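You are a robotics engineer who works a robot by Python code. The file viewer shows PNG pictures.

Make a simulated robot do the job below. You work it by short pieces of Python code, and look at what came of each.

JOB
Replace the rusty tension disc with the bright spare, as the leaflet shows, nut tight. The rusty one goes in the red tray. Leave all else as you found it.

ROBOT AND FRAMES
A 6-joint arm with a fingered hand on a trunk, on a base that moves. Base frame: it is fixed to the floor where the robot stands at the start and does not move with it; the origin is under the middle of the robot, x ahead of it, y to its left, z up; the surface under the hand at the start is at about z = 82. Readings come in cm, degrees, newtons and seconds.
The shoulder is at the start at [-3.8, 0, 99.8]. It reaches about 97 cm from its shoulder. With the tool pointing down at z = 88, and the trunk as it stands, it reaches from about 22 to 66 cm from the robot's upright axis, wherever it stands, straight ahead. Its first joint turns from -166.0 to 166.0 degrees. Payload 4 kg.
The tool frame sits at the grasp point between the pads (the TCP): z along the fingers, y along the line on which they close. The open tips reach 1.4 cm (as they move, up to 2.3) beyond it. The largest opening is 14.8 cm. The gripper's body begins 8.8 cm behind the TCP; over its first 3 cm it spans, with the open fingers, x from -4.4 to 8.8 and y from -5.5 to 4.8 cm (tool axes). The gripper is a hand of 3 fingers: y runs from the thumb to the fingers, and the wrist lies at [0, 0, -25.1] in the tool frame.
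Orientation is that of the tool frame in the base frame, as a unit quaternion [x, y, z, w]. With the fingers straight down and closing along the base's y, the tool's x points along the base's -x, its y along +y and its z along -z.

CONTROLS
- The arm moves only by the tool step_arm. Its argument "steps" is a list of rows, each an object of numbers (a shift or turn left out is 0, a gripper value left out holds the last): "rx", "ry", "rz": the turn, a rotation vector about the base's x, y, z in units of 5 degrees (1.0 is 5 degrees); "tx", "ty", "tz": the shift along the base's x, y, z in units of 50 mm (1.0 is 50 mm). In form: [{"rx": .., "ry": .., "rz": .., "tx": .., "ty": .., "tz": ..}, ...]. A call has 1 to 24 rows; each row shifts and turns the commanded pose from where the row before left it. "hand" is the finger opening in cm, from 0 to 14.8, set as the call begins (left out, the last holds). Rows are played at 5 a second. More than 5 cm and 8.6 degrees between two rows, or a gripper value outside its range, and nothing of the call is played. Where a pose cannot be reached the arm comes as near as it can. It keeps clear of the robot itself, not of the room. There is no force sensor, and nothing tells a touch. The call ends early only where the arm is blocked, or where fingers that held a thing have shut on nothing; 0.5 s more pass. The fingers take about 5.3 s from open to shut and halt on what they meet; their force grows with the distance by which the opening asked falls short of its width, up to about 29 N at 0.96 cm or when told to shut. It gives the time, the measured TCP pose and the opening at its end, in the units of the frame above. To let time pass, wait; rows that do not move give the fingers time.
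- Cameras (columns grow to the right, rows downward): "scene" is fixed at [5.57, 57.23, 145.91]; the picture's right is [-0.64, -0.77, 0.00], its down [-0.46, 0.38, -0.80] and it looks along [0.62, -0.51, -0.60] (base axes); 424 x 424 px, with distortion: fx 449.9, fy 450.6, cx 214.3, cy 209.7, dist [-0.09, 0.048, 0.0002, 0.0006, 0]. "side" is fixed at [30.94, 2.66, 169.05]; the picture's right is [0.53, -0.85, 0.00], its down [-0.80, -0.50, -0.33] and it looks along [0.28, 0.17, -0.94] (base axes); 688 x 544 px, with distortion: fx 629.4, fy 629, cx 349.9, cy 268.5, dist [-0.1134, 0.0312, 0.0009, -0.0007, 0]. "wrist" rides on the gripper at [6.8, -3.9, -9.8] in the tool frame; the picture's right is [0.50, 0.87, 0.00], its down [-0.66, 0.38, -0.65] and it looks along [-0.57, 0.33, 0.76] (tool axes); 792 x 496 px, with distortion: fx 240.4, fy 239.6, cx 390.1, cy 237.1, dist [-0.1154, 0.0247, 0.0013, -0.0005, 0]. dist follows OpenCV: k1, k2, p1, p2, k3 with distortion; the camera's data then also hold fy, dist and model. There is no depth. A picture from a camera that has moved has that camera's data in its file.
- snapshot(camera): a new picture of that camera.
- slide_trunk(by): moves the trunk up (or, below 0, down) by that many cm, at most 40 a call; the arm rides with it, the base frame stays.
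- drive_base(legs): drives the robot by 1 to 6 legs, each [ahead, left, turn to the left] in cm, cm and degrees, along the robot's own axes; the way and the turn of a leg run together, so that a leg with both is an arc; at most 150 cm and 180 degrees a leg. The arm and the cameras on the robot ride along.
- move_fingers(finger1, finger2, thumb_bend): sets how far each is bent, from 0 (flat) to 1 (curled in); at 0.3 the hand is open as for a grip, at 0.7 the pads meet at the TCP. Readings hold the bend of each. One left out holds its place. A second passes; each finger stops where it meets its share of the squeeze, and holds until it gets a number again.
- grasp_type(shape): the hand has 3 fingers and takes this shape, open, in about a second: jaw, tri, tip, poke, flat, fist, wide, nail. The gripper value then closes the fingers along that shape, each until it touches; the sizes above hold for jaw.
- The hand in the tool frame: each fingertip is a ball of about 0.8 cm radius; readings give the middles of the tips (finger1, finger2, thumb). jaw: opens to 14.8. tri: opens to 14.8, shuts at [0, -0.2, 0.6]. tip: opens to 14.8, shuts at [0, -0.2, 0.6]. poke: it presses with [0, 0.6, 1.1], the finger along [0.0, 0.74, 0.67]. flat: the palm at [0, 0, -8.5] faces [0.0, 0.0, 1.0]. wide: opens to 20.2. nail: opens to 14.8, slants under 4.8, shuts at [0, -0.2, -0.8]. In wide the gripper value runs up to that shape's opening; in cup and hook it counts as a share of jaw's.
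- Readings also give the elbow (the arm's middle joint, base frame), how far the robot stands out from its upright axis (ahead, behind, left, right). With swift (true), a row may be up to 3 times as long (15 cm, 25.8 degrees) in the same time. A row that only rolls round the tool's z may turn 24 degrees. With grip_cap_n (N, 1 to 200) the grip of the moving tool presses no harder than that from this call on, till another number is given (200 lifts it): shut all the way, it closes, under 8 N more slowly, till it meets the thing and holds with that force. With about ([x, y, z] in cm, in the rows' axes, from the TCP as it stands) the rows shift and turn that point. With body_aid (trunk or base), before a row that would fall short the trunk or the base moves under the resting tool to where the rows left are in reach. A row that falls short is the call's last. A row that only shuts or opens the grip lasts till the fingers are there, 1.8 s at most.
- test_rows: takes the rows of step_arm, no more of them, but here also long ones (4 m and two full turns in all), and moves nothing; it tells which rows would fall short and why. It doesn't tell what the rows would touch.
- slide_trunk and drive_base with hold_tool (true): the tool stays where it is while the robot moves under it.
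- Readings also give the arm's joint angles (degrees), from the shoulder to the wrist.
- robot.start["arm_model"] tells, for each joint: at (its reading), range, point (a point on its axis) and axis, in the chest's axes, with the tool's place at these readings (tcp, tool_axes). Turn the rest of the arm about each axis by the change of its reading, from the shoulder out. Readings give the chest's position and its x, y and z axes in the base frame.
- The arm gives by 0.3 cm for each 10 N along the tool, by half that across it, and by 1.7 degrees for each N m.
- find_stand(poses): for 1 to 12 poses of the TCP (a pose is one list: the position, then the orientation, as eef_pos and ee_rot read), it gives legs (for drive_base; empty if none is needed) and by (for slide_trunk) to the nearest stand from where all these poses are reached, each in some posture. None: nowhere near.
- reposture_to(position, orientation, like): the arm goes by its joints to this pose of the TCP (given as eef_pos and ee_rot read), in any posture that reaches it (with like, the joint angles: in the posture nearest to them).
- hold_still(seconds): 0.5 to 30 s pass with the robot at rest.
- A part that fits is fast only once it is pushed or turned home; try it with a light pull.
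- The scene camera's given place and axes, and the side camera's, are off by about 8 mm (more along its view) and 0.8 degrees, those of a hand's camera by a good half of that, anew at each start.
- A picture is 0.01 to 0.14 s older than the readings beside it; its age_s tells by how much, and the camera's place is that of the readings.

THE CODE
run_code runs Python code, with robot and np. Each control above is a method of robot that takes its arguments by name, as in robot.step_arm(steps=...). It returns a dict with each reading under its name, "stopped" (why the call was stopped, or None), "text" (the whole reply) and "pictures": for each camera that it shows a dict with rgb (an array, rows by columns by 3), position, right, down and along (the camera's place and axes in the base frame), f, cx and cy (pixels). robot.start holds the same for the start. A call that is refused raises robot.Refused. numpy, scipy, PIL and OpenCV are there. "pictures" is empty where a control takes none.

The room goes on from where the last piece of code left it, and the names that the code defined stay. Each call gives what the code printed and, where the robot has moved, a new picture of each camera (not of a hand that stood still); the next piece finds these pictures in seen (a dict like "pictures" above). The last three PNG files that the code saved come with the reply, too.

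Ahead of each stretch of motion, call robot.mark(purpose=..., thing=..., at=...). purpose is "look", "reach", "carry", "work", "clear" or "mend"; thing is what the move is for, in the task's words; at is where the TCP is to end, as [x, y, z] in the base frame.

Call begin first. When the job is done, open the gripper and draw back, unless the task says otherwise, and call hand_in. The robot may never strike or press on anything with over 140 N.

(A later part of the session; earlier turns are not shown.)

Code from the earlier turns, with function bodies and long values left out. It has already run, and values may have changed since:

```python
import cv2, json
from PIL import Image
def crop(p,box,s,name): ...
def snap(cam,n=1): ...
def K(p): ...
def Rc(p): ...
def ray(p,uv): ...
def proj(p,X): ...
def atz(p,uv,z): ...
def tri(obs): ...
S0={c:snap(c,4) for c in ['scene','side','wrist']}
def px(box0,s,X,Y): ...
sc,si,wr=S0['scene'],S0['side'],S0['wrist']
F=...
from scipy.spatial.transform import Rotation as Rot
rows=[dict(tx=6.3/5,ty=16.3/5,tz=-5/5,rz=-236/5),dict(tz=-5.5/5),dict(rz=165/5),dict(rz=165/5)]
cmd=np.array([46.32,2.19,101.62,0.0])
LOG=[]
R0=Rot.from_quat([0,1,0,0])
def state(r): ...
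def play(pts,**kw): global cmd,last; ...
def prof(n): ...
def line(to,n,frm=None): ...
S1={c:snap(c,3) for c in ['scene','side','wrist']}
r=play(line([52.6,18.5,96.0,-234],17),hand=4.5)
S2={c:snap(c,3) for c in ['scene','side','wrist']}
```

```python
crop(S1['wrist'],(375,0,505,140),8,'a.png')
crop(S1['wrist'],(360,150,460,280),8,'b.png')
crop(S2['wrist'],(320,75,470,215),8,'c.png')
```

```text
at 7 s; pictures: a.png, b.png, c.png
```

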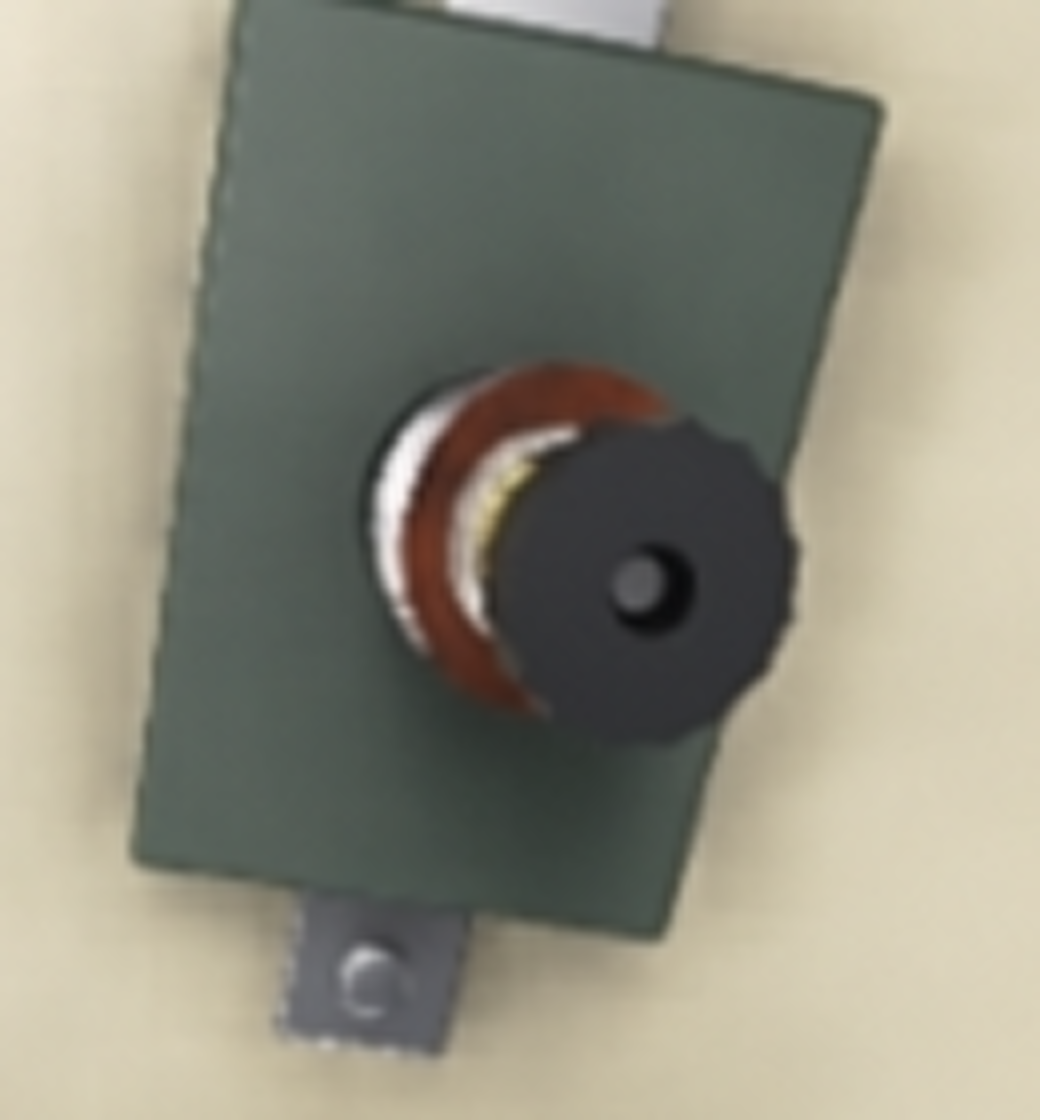

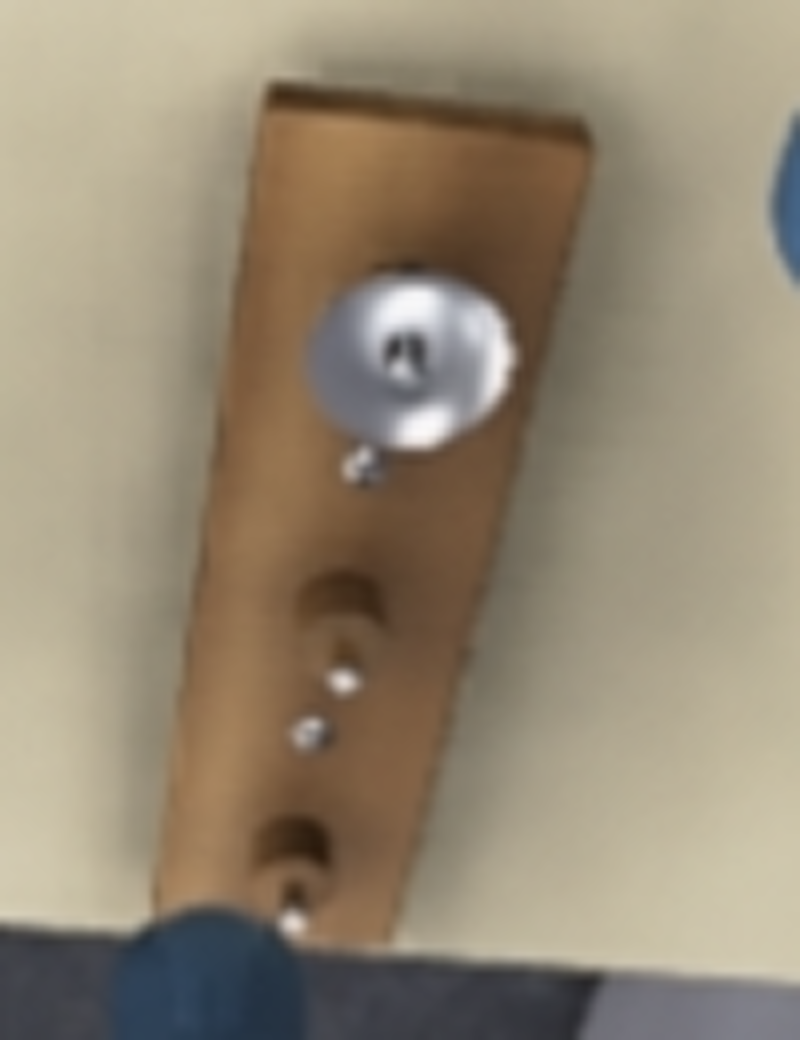

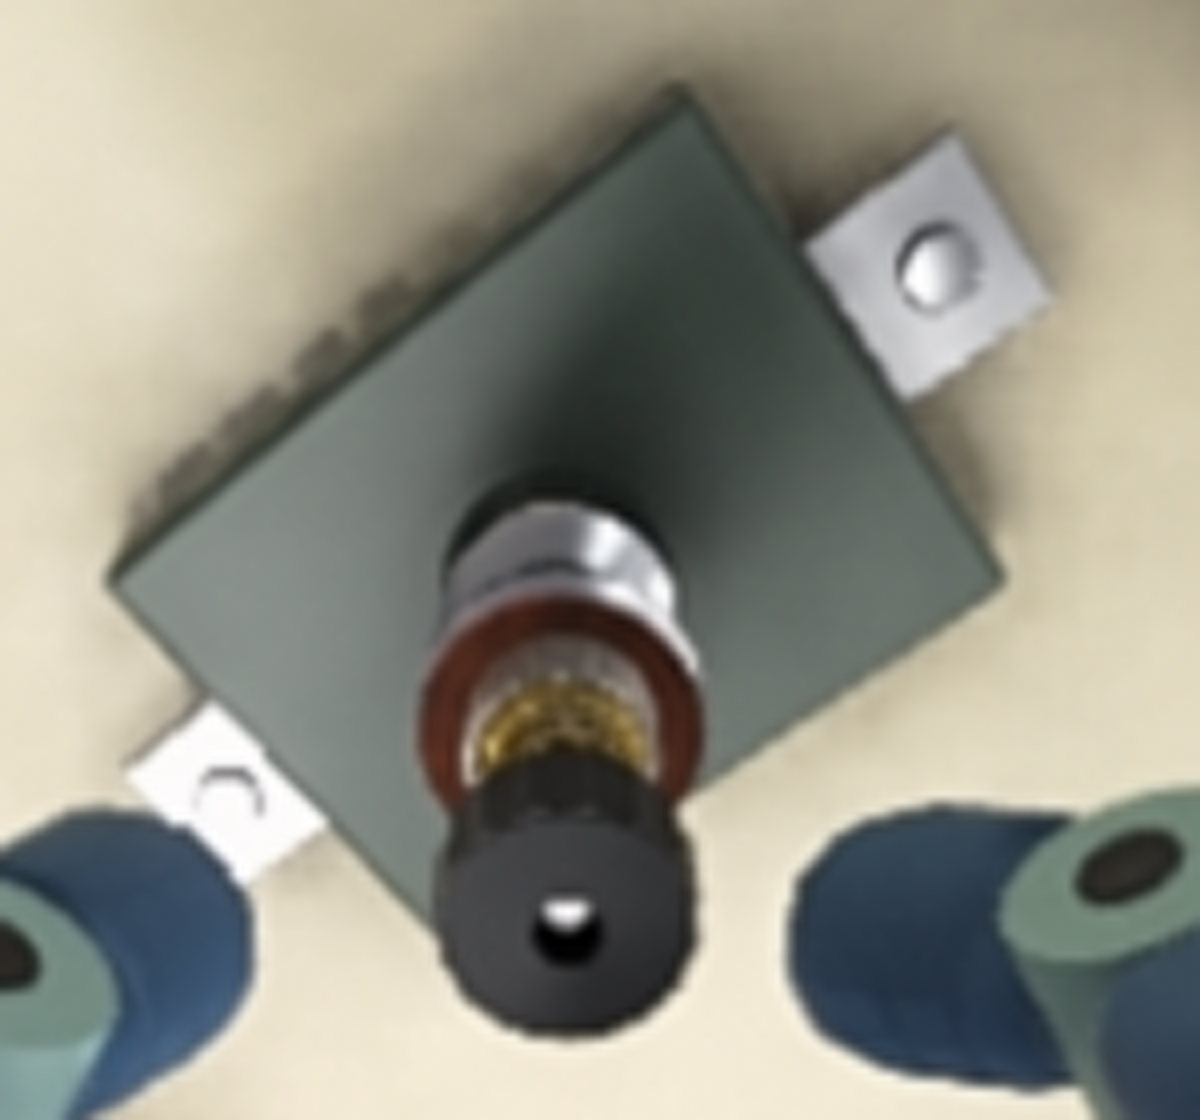

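```python
crop(S2['wrist'],(460,0,630,110),8,'a.png')
crop(S2['side'],(390,290,540,380),9,'b.png')
crop(S0['wrist'],(255,140,405,220),9,'c.png')
```

```text
at 7 s; pictures: a.png, b.png, c.png
```

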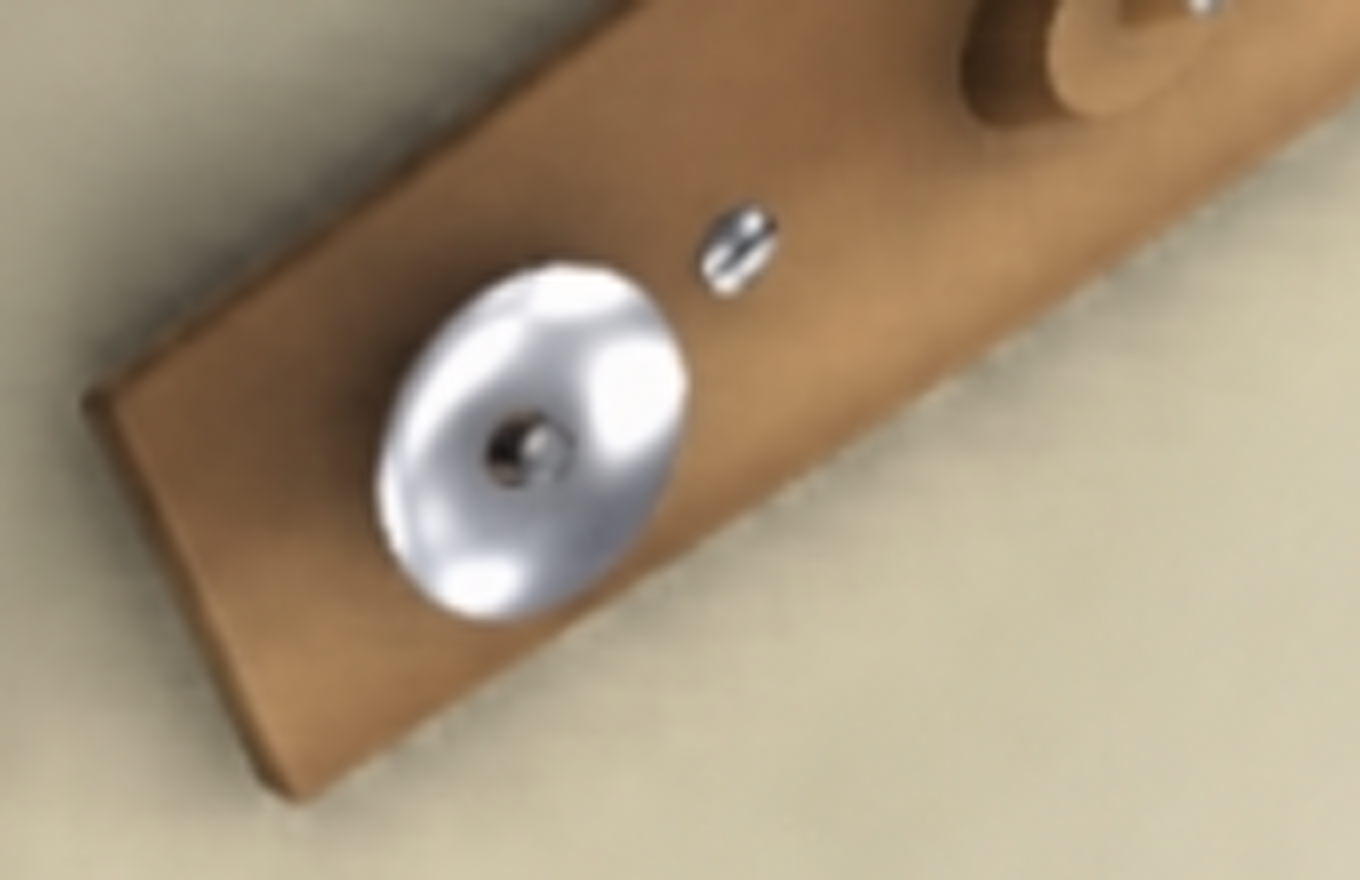

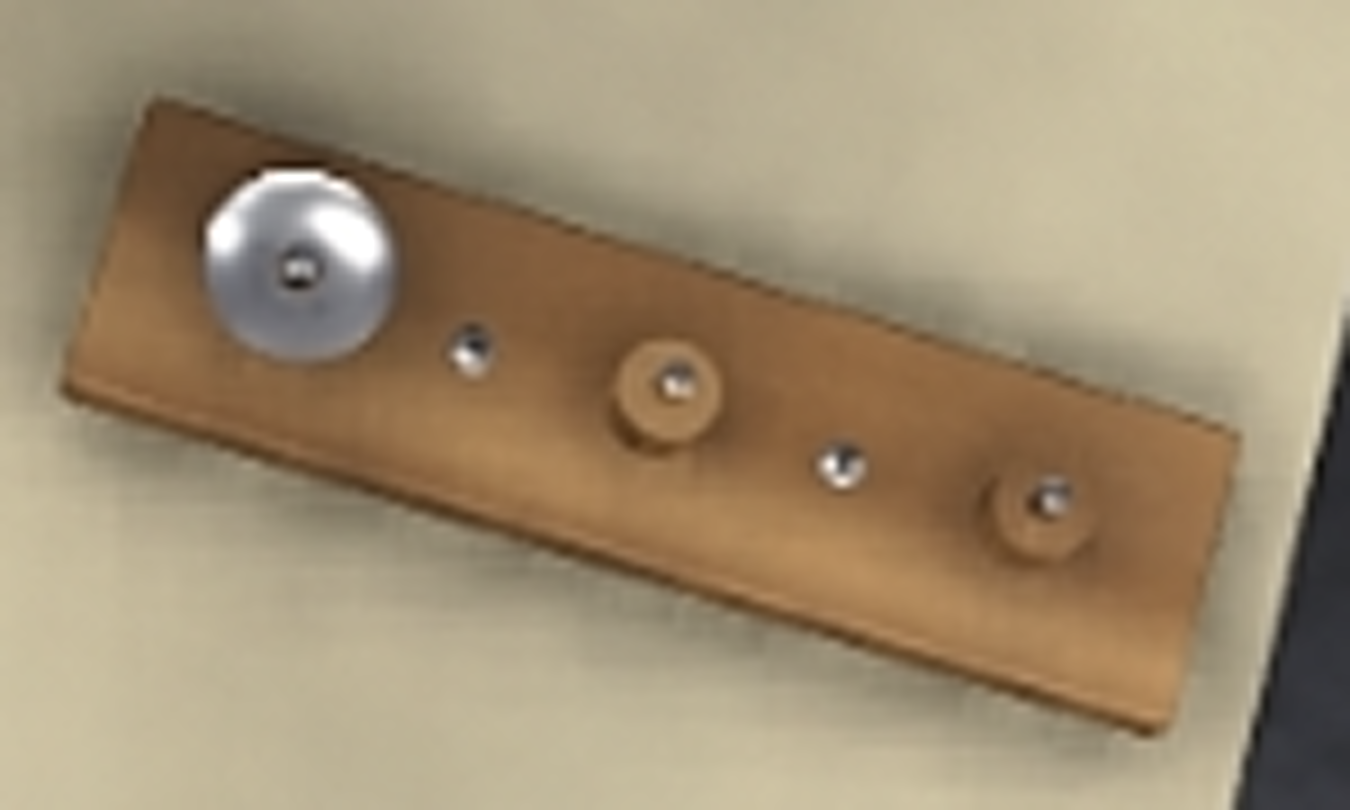

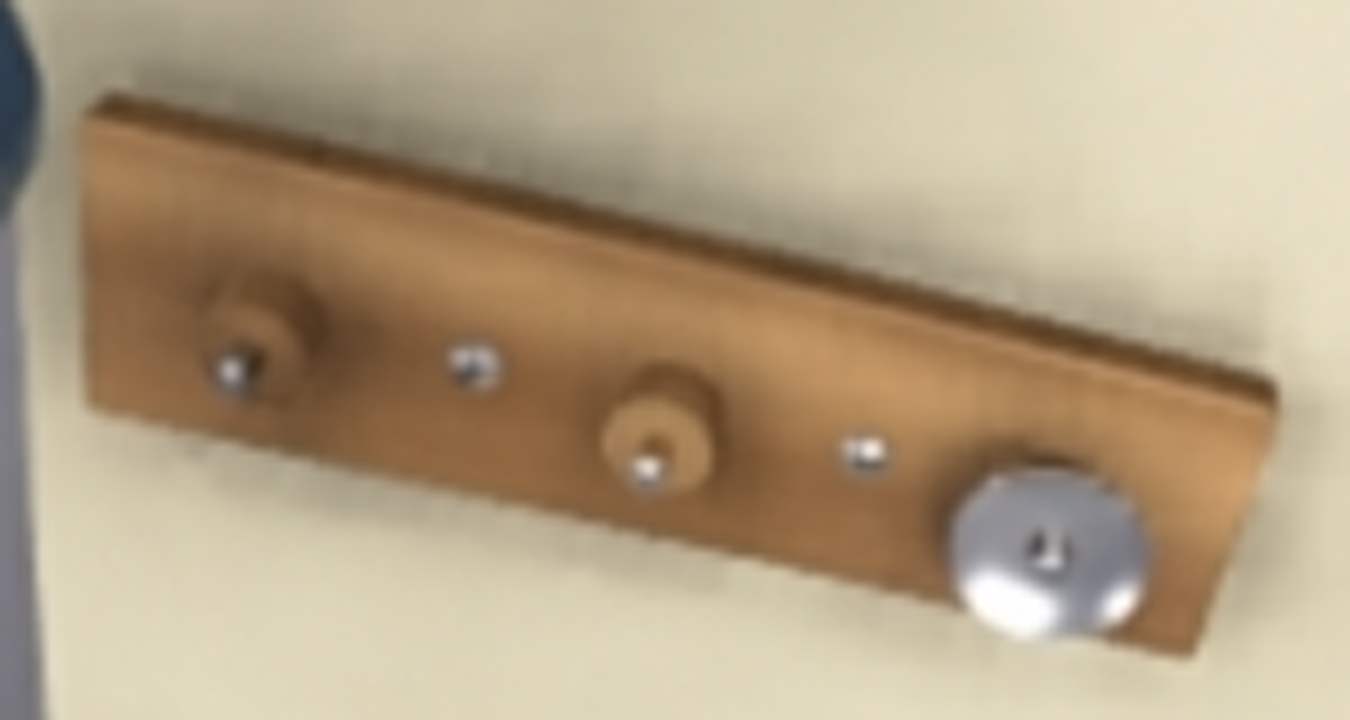

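```python
from scipy.optimize import least_squares
V={'sc':S0['scene'],'si':S0['side'],'w0':S0['wrist'],'w1':S1['wrist'],'w2':S2['wrist']}
OBS=[]
def add(v,b,s,**k):
    for n,xy in k.items(): OBS.append((v,n,px(b,s,xy[0],xy[1]),xy[2] if len(xy)>2 else .4))
add('sc',(195,238),18,nut=(352,205))
add('sc',(170,190),7,sL=(183,812),sR=(440,562),pNL=(318,815,.7),pNR=(504,618,.7),pFL=(112,700))
add('sc',(230,200),13,peg2=(497,335),peg3=(679,160),spare=(303,540),bNL=(327,785),bFL=(70,662),bNR=(872,232),bs2=(577,333))
add('si',(280,250),10,nut=(497,242),sL=(140,343),sR=(888,575),pNL=(140,560,.7),pNR=(742,745,.7),pFL=(300,126),pFR=(886,310))
add('si',(390,290),9,spare=(301,265),peg1=(300,266),peg2=(678,381),peg3=(1054,496),bs1=(472,351),bs2=(842,465),bFL=(153,95),bFR=(1243,435),bNR=(1167,722),bNL=(60,378),top2=(669,392),top3=(1044,511,.7))
add('w0',(440,205),15,nut=(510,818))
add('w0',(250,130),5,sL=(1198,458),sR=(866,372),pNL=(1224,386,.7),pNR=(955,306,.7),pFR=(875,492,.7))
add('w0',(255,140),9,spare=(1049,553),peg1=(1049,557),peg2=(647,469),peg3=(232,372),bs1=(865,453),bs2=(475,367),bNL=(1279,410),bFL=(1193,660),bFR=(88,405),bNR=(84,117),top2=(658,446),top3=(256,353,.7))
add('w1',(375,0),8,nut=(653,589,.25),pFL=(887,100),pFR=(664,944),pNR=(130,864),sR=(375,981))
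add('w1',(360,150),8,spare=(412,361),peg1=(405,369),peg2=(344,680),peg3=(292,921),bs1=(365,466),bs2=(311,734),bNL=(266,108),bFL=(595,146),bFR=(392,946))
add('w2',(320,75),8,nut=(568,931,.25),pFL=(103,580),pFR=(682,80),pNR=(1008,578),sR=(938,268),sL=(230,797))
add('w2',(460,0),8,spare=(534,441),peg1=(544,449),bs1=(739,250),bFL=(108,398),bNL=(301,805))
def corr(p,c):
    q=dict(p); R=Rc(p); q['position']=np.array(p['position'])+R.T@c[:3]
    R2=Rot.from_rotvec(np.radians(c[3:6])).as_matrix()@R
    q['right'],q['down'],q['along']=R2; return q
def BA(verbose=True):
    global CAL,PT,VC
    names=sorted({o[1] for o in OBS}); wv=[v for v in V if v[0]=='w']
    X0=np.array([tri([(V[o[0]],o[2]) for o in OBS if o[1]==n])[0] for n in names])
    nc=18+6*len(wv)
    def unpack(x):
        cams={'sc':corr(V['sc'],x[0:6]),'si':corr(V['si'],x[6:12])}
        for i,v in enumerate(wv): cams[v]=corr(V[v],x[12:18]+x[18+6*i:24+6*i])
        return cams,dict(zip(names,x[nc:].reshape(-1,3)))
    byv={v:[o for o in OBS if o[0]==v] for v in V}
    def f(x):
        cams,P_=unpack(x); res=[]
        for v,os_ in byv.items():
            if os_: res.append(((proj(cams[v],[P_[o[1]] for o in os_])-np.array([o[2] for o in os_]))/np.array([[o[3]] for o in os_])).ravel())
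        res+= [x[0:6]/[.6,.6,1,.6,.6,.6],x[6:12]/[.6,.6,1,.6,.6,.6],x[12:18]/[.35,.35,.5,.35,.35,.35]]
        for i in range(len(wv)): res.append(x[18+6*i:24+6*i]/[.05,.05,.05,.1,.1,.1])
        for g in (['pNL','pNR','pFL','pFR'],['bNL','bNR','bFL','bFR'],['sL','sR'],['bs1','bs2']):
            z=np.array([P_[n][2] for n in g]); res.append((z-z.mean())/.03)
        return np.concatenate(res)
    s=least_squares(f,np.r_[np.zeros(nc),X0.ravel()],loss='soft_l1',f_scale=2)
    sd=np.sqrt(np.diag(np.linalg.inv(s.jac.T@s.jac)))
    VC,PT=unpack(s.x); CAL={'scene':s.x[0:6],'side':s.x[6:12],'wrist':s.x[12:18]}
    print('cost',s.cost,len(s.fun)-len(s.x),CAL,'sd wrist',sd[12:18])
    print(s.x[18:nc].reshape(-1,6))
    for i,n in enumerate(names): print(n,PT[n],sd[nc+3*i:nc+3*i+3])
    for o in OBS:
        e=proj(VC[o[0]],PT[o[1]])[0]-o[2]
        if np.abs(e).max()>.8: print('res',o[:2],e)
BA()
print('plate mid',np.mean([PT[n] for n in ['pNL','pNR','pFL','pFR']],0),(PT['sL']+PT['sR'])/2)
```

```text
cost 41.222386735536105 105 {'scene': array([ 0.267,  0.32 ,  0.513, -0.408, -0.056,  0.015]), 'side': array([ 0.509, -0.068,  0.523,  0.206, -0.049,  0.13 ]), 'wrist': array([ 0.077, -0.048, -0.643,  0.306, -0.887,  0.03 ])} sd wrist [0.072 0.26  0.3   0.145 0.187 0.201]
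[[ 0.046 -0.014 -0.01  -0.023 -0.01  -0.142]
 [-0.013  0.043  0.011  0.09  -0.069  0.115]
 [-0.029 -0.028 -0.007 -0.037  0.031  0.018]]
bFL [57.021  8.591 82.521] [0.066 0.06  0.446]
bFR [61.261 -8.727 82.514] [0.132 0.142 0.447]
bNL [52.285  7.431 82.529] [0.054 0.057 0.446]
bNR [56.56  -9.813 82.519] [0.12  0.141 0.447]
bs1 [56.017  2.257 82.717] [0.073 0.08  0.444]
bs2 [57.472 -3.547 82.73 ] [0.102 0.109 0.445]
nut [52.186 18.243 91.551] [0.05  0.061 0.413]
pFL [54.479 23.377 82.812] [0.077 0.096 0.449]
pFR [56.648 14.748 82.797] [0.067 0.061 0.449]
pNL [47.833 21.732 82.804] [0.091 0.107 0.449]
pNR [49.901 13.111 82.805] [0.052 0.052 0.448]
peg1 [55.324  5.127 84.418] [0.064 0.067 0.438]
peg2 [56.748 -0.677 84.59 ] [0.092 0.094 0.442]
peg3 [58.119 -6.456 84.659] [0.115 0.124 0.445]
sL [50.751 23.809 81.811] [0.078 0.1   0.454]
sR [53.493 12.707 81.833] [0.055 0.054 0.454]
spare [55.396  5.141 84.221] [0.064 0.067 0.438]
top2 [56.67  -0.661 84.03 ] [0.148 0.094 0.506]
top3 [58.081 -6.408 83.984] [0.248 0.147 0.616]
res ('sc', 'sR') [-1.126  0.688]
res ('si', 'pNR') [-0.546  0.804]
res ('w0', 'sL') [-0.936  0.333]
res ('w0', 'pFR') [-2.125  0.09 ]
plate mid [52.216 18.242 82.805] [52.122 18.258 81.822]
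at 7 s; pictures: none, as the robot has not moved
```

```python
def tipsW(r):
    return np.array(r['eef_pos'])+Rot.from_quat(r['ee_rot']).apply(np.array(r['fingertips']))
def sphere(p,c,rad):
    d=np.array(c)-p['position']; L=np.linalg.norm(d); d/=L
    a=np.cross(d,[1,0,0]); a/=np.linalg.norm(a); b=np.cross(d,a); t=np.linspace(0,2*np.pi,60)
    return c-d*rad*rad/L+rad*np.sqrt(1-rad*rad/L/L)*(np.outer(np.cos(t),a)+np.outer(np.sin(t),b))
def circ(c,rad):
    t=np.linspace(0,2*np.pi,60); return np.array(c)+rad*np.c_[np.cos(t),np.sin(t),0*t]
COL=[(255,0,0),(0,255,0),(0,200,255),(255,0,255),(255,255,0),(255,128,0),(0,0,255),(255,255,255)]
def over(p,box,s,curves,name=None,gain=1):
    x0,y0,x1,y1=box
    c=cv2.resize(p['rgb'][y0:y1,x0:x1],None,fx=s,fy=s,interpolation=cv2.INTER_CUBIC)
    if gain!=1: c=(255*(c/255.)**(1/gain)).astype(np.uint8)
    for i,cu in enumerate(curves):
        uv=(proj(p,cu)-[x0,y0]+.5)*s-.5
        for q in uv: cv2.circle(c,(int(round(q[0])),int(round(q[1]))),1 if len(uv)>3 else 3,COL[i%8],-1)
    if name: Image.fromarray(c).save(name)
    return c
ims=[over(VC[v],(200,120,570,320),4,[sphere(VC[v],t,.8) for t in tipsW(r_)]) for v,r_ in (('w0',robot.start),('w1',S1['r']))]
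Image.fromarray(np.vstack(ims)).save('a.png')
over(VC['w2'],(290,160,490,290),7,[sphere(VC['w2'],t,.8) for t in tipsW(S2['r'])],'b.png')
ims=[]
for S,r_,b in ((S0,robot.start,(245,150,345,235)),(S1,S1['r'],(195,170,295,255)),(S2,S2['r'],(160,180,260,265))):
    p=corr(S['scene'],CAL['scene']); ims.append(over(p,b,6,[sphere(p,t,.8) for t in tipsW(r_)]))
Image.fromarray(np.hstack(ims)).save('c.png')
```

```text
at 7 s; pictures: a.png, b.png, c.png
```

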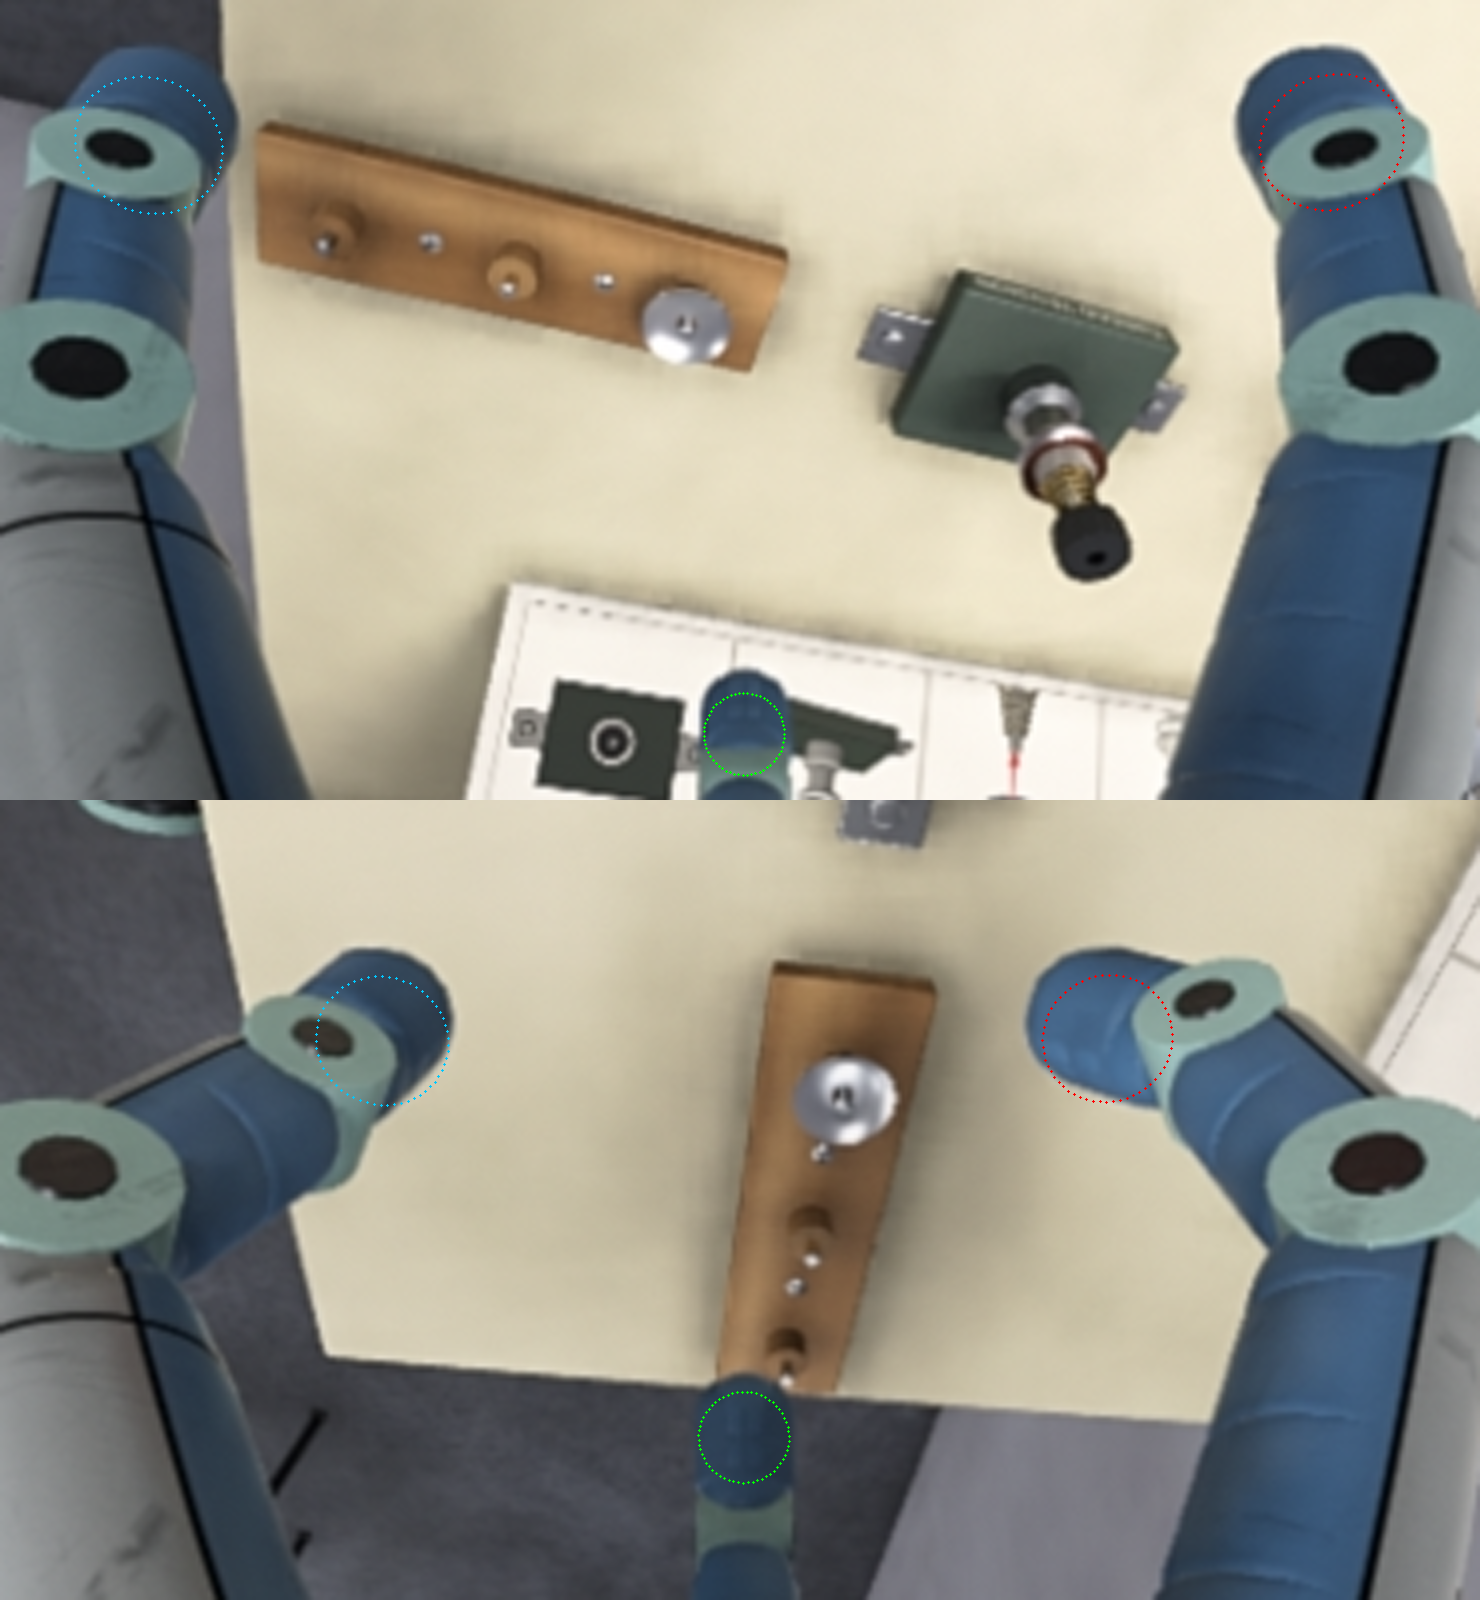

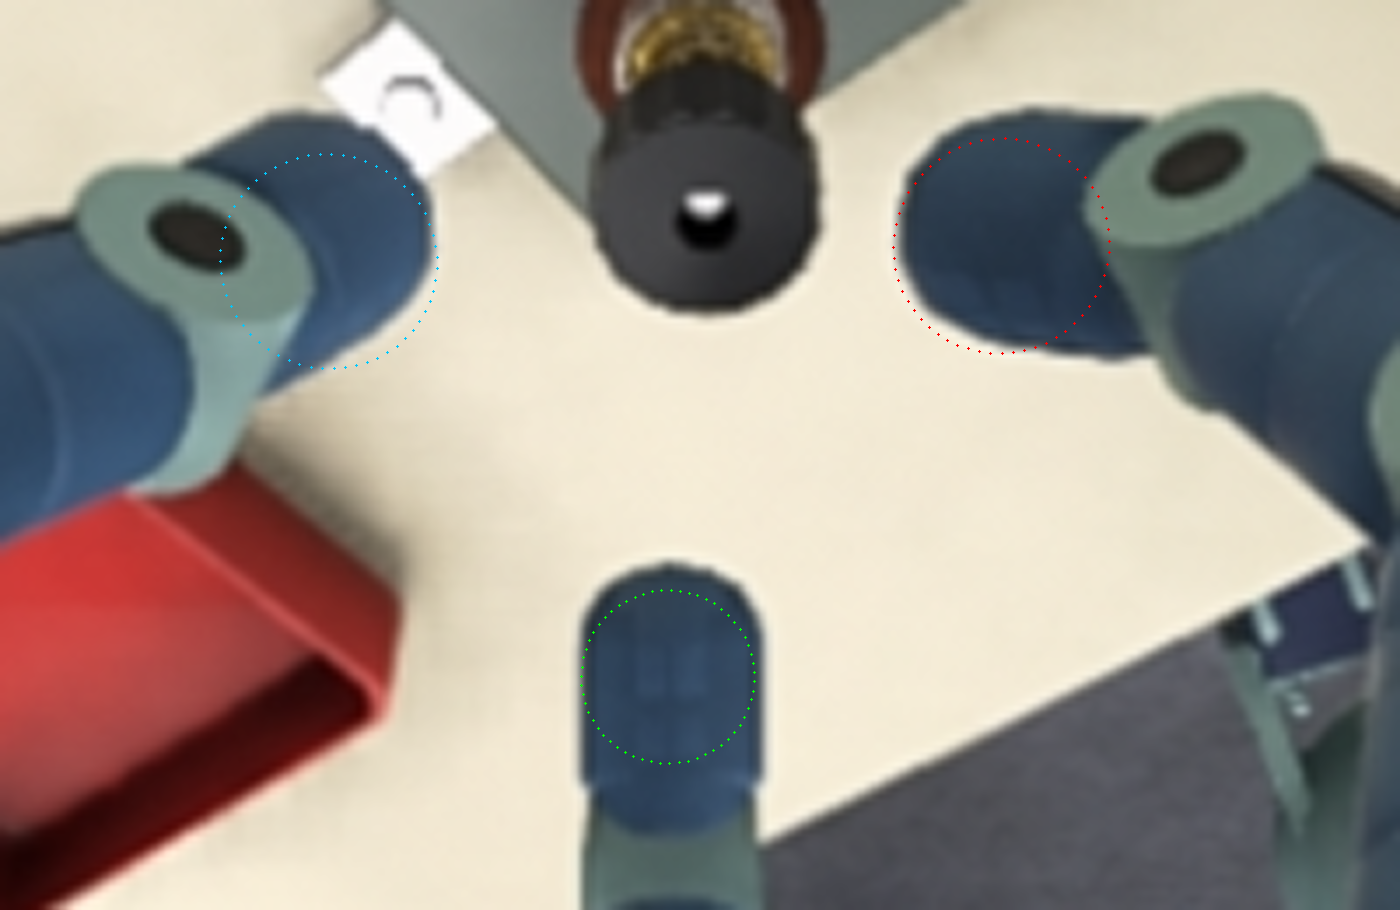

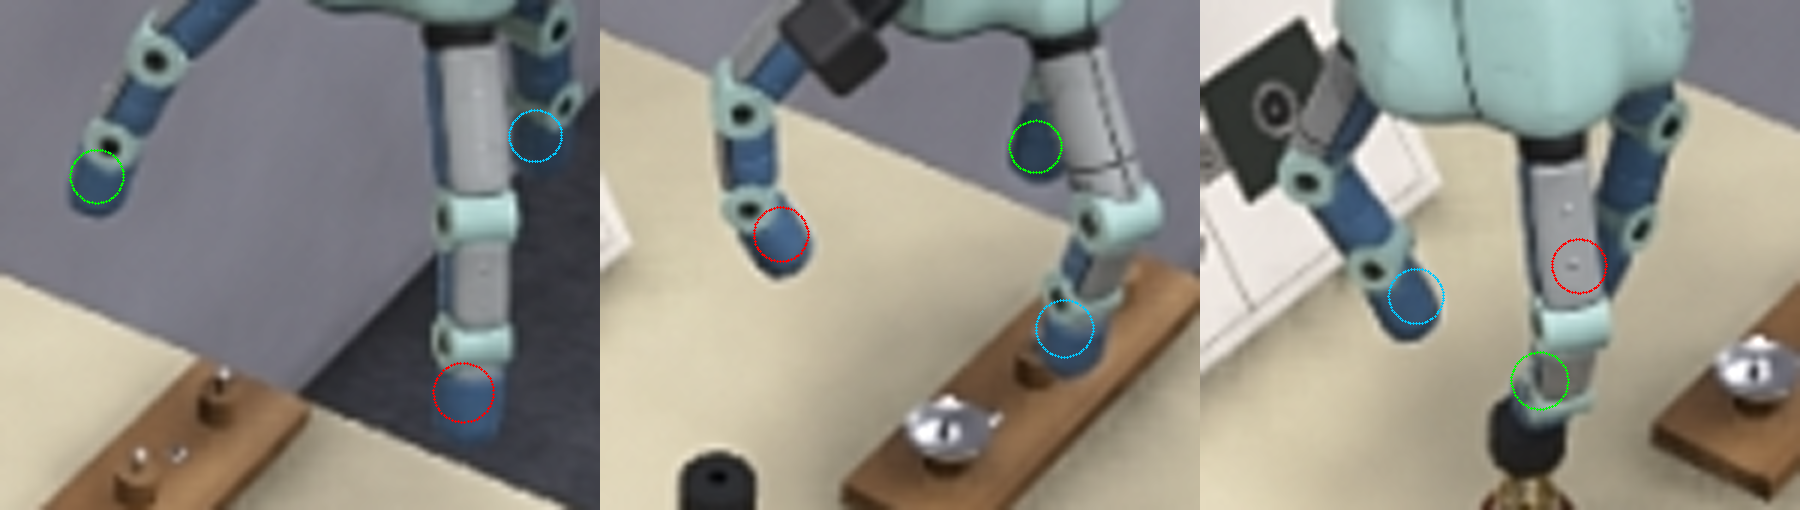

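```python
DZ=0.5
def C(p,cam):
    q=corr(p,CAL[cam]); q['position']=q['position']+[0,0,DZ]; return q
def up(p): 
    q=dict(p); q['position']=q['position']+[0,0,DZ]; return q
ims=[over(up(VC[v]),(200,120,570,320),4,[sphere(up(VC[v]),t,.8) for t in tipsW(r_)]) for v,r_ in (('w0',robot.start),('w2',S2['r']))]
Image.fromarray(np.vstack(ims)).save('a.png')
AX=np.array([52.19,18.24])
def ring(z,r,ax=None): 
    ax=AX if ax is None else ax
    return circ([ax[0],ax[1],z],r)
rings=[ring(92.05,1.2),ring(90.55,1.2),ring(87.75,1.5),ring(87.2,1.5),ring(88.5,1.0),ring(83.3,1.4)]
Image.fromarray(np.hstack([over(up(VC['w0']),(440,205,495,272),15,rings),over(up(VC['sc']),(195,233,235,300),15,rings)])).save('b.png')
Image.fromarray(np.hstack([over(up(VC['w2']),(365,128,415,210),12,rings),over(up(VC['w1']),(415,28,480,110),12,rings)])).save('c.png')
```

```text
at 7 s; pictures: a.png, b.png, c.png
```

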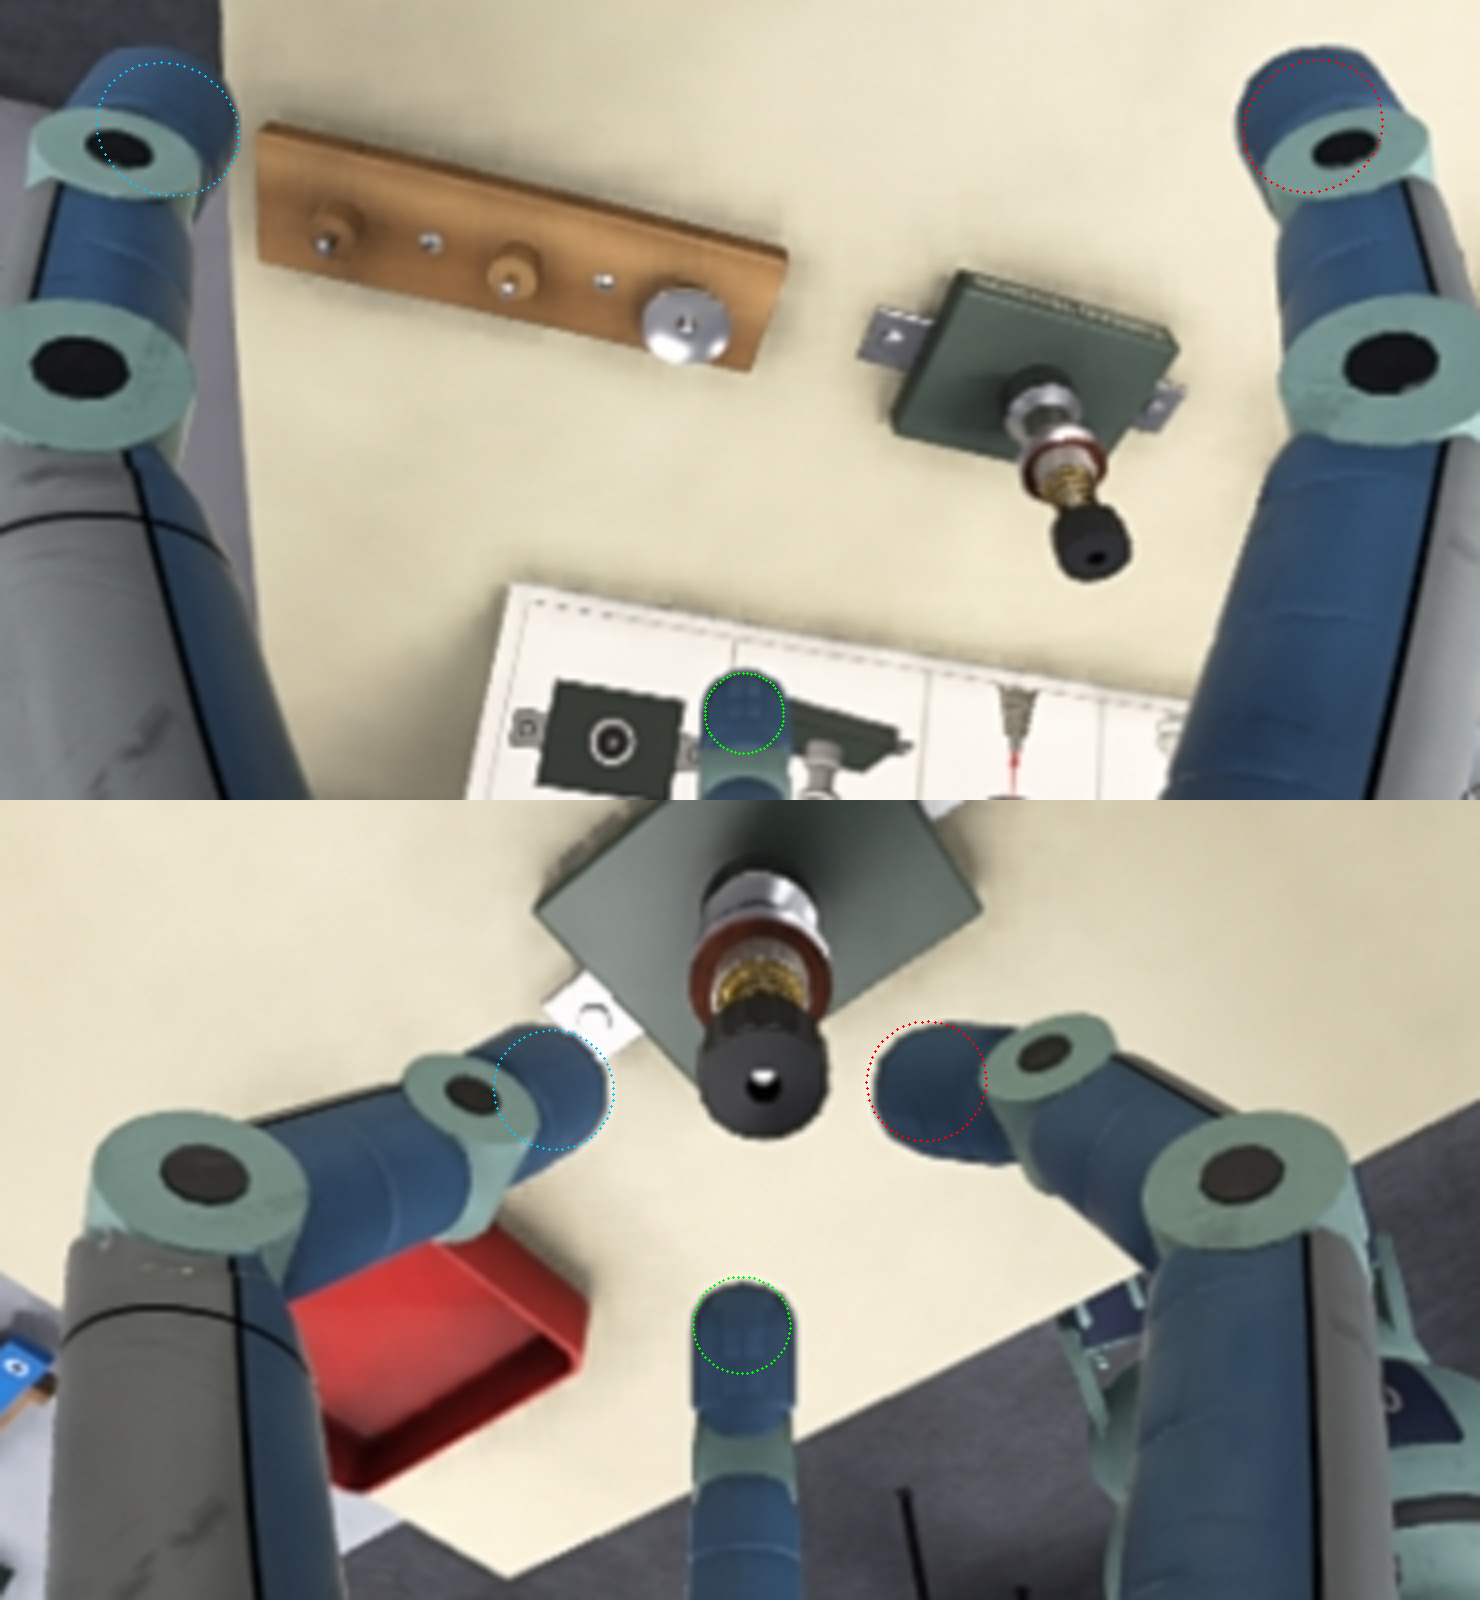

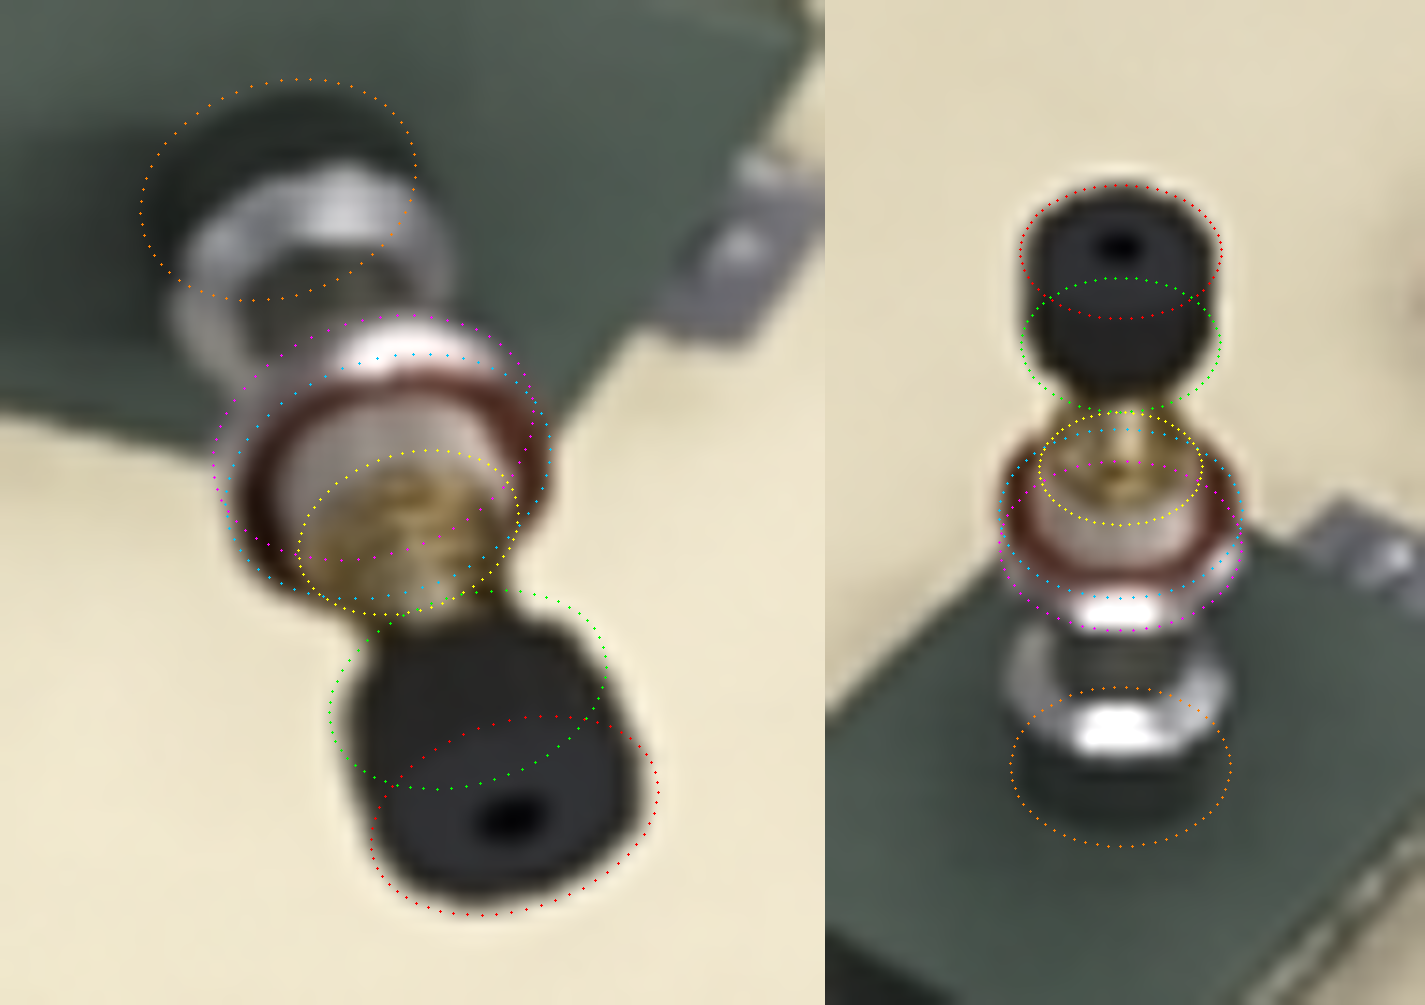

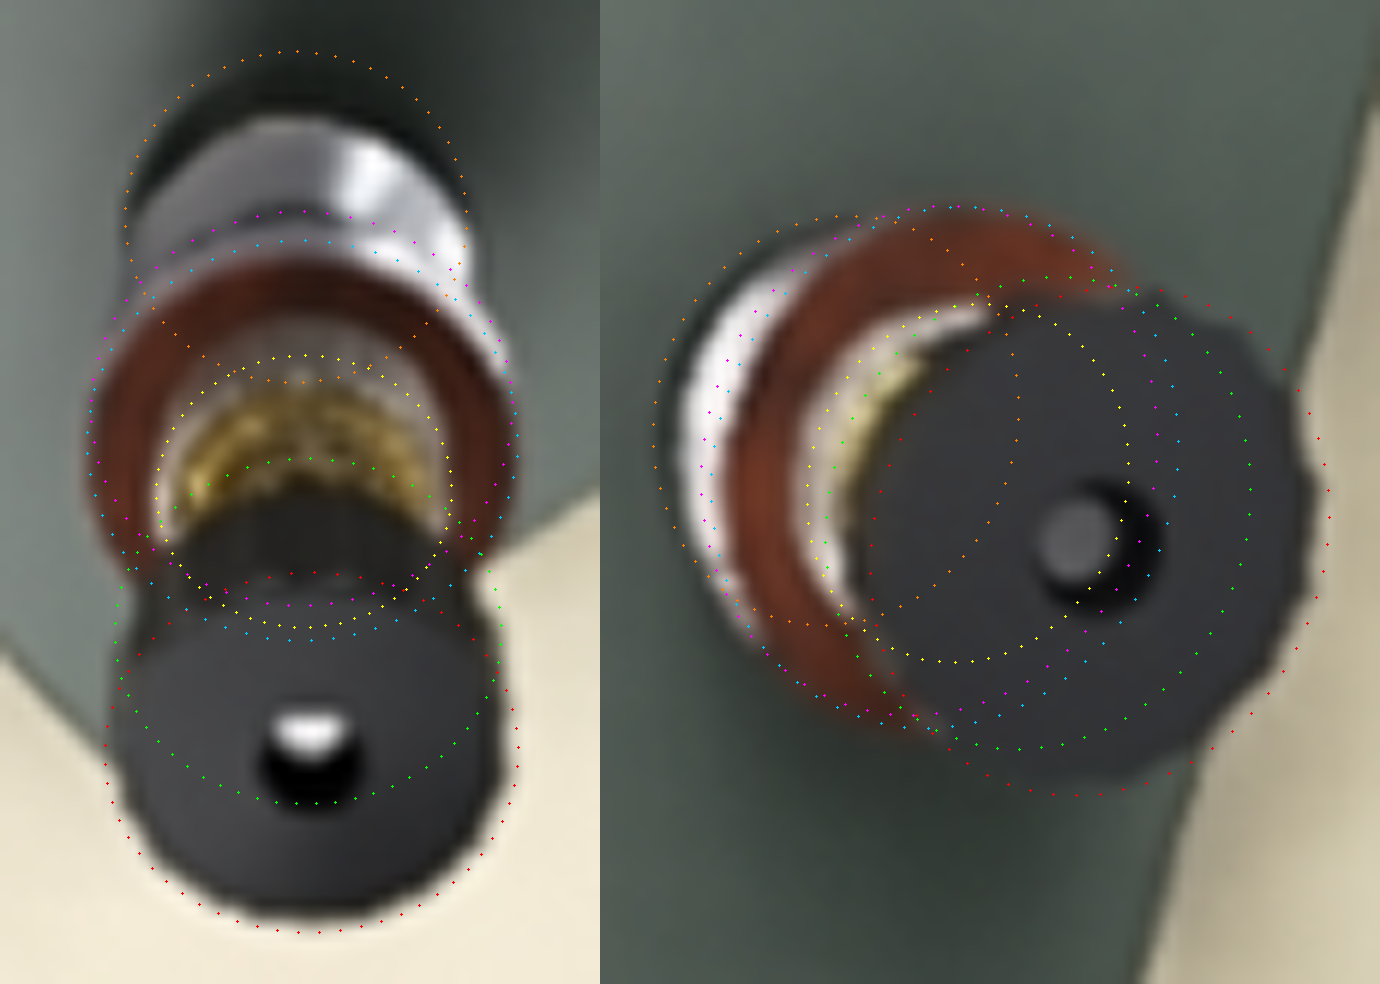

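```python
DZ=0.38
SN={}
def look(name,cams=('wrist','scene')):
    S={c:snap(c,3) for c in cams}; S['r']=last; S['cmd']=cmd.copy(); SN[name]=S
    for c in cams: S[c[:2]]=C(S[c],c)
    return S
robot.mark(purpose='reach',thing='nut',at=[52.19,18.24,91.85])
r=play([[52.45,18.4,95.5,-234],[52.25,18.28,94.5,-234],[52.19,18.24,93.4,-234],[52.19,18.24,92.4,-234],[52.19,18.24,91.85,-234]],hand=3.3)
S=look('n0')
def show(S,rings,box=(320,150,450,280),s=8,name='a.png',tips=True,sbox=None):
    cur=list(rings)
    a=over(S['wr'],box,s,cur+([sphere(S['wr'],t,.8) for t in tipsW(S['r'])] if tips else []),gain=1.3)
    if 'sc' in S:
        u,v=proj(S['sc'],np.array(S['r']['eef_pos'])-[0,0,1.5])[0].astype(int)
        b=over(S['sc'],(u-22,v-32,u+22,v+33),16,cur+([sphere(S['sc'],t,.8) for t in tipsW(S['r'])] if tips else []),gain=1.3)
        b=cv2.resize(b,(int(b.shape[1]*a.shape[0]/b.shape[0]),a.shape[0])); a=np.hstack([a,b])
    Image.fromarray(a).save(name)
show(S,[ring(91.93,1.12),ring(91.93,.31),ring(90.53,1.12),ring(87.85,1.5),ring(88.4,1.0)])
```

```text
t 8.2 stop None cmd [  52.19   18.24   91.85 -234.  ] pos [51.98, 18.14, 91.95] roterr [-0.204  0.104 -0.258] gap 3.26 
 tips [[2.05, 1.17, 0.55], [-2.12, 1.19, 0.62], [-0.06, -2.41, 0.64]] bend [0.61, 0.61, 0.61] j [-19.5, 26.3, 0.0, 76.6, -4.3, 66.5, 165.1]
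at 8 s; pictures: scene, wrist, side, a.png
```

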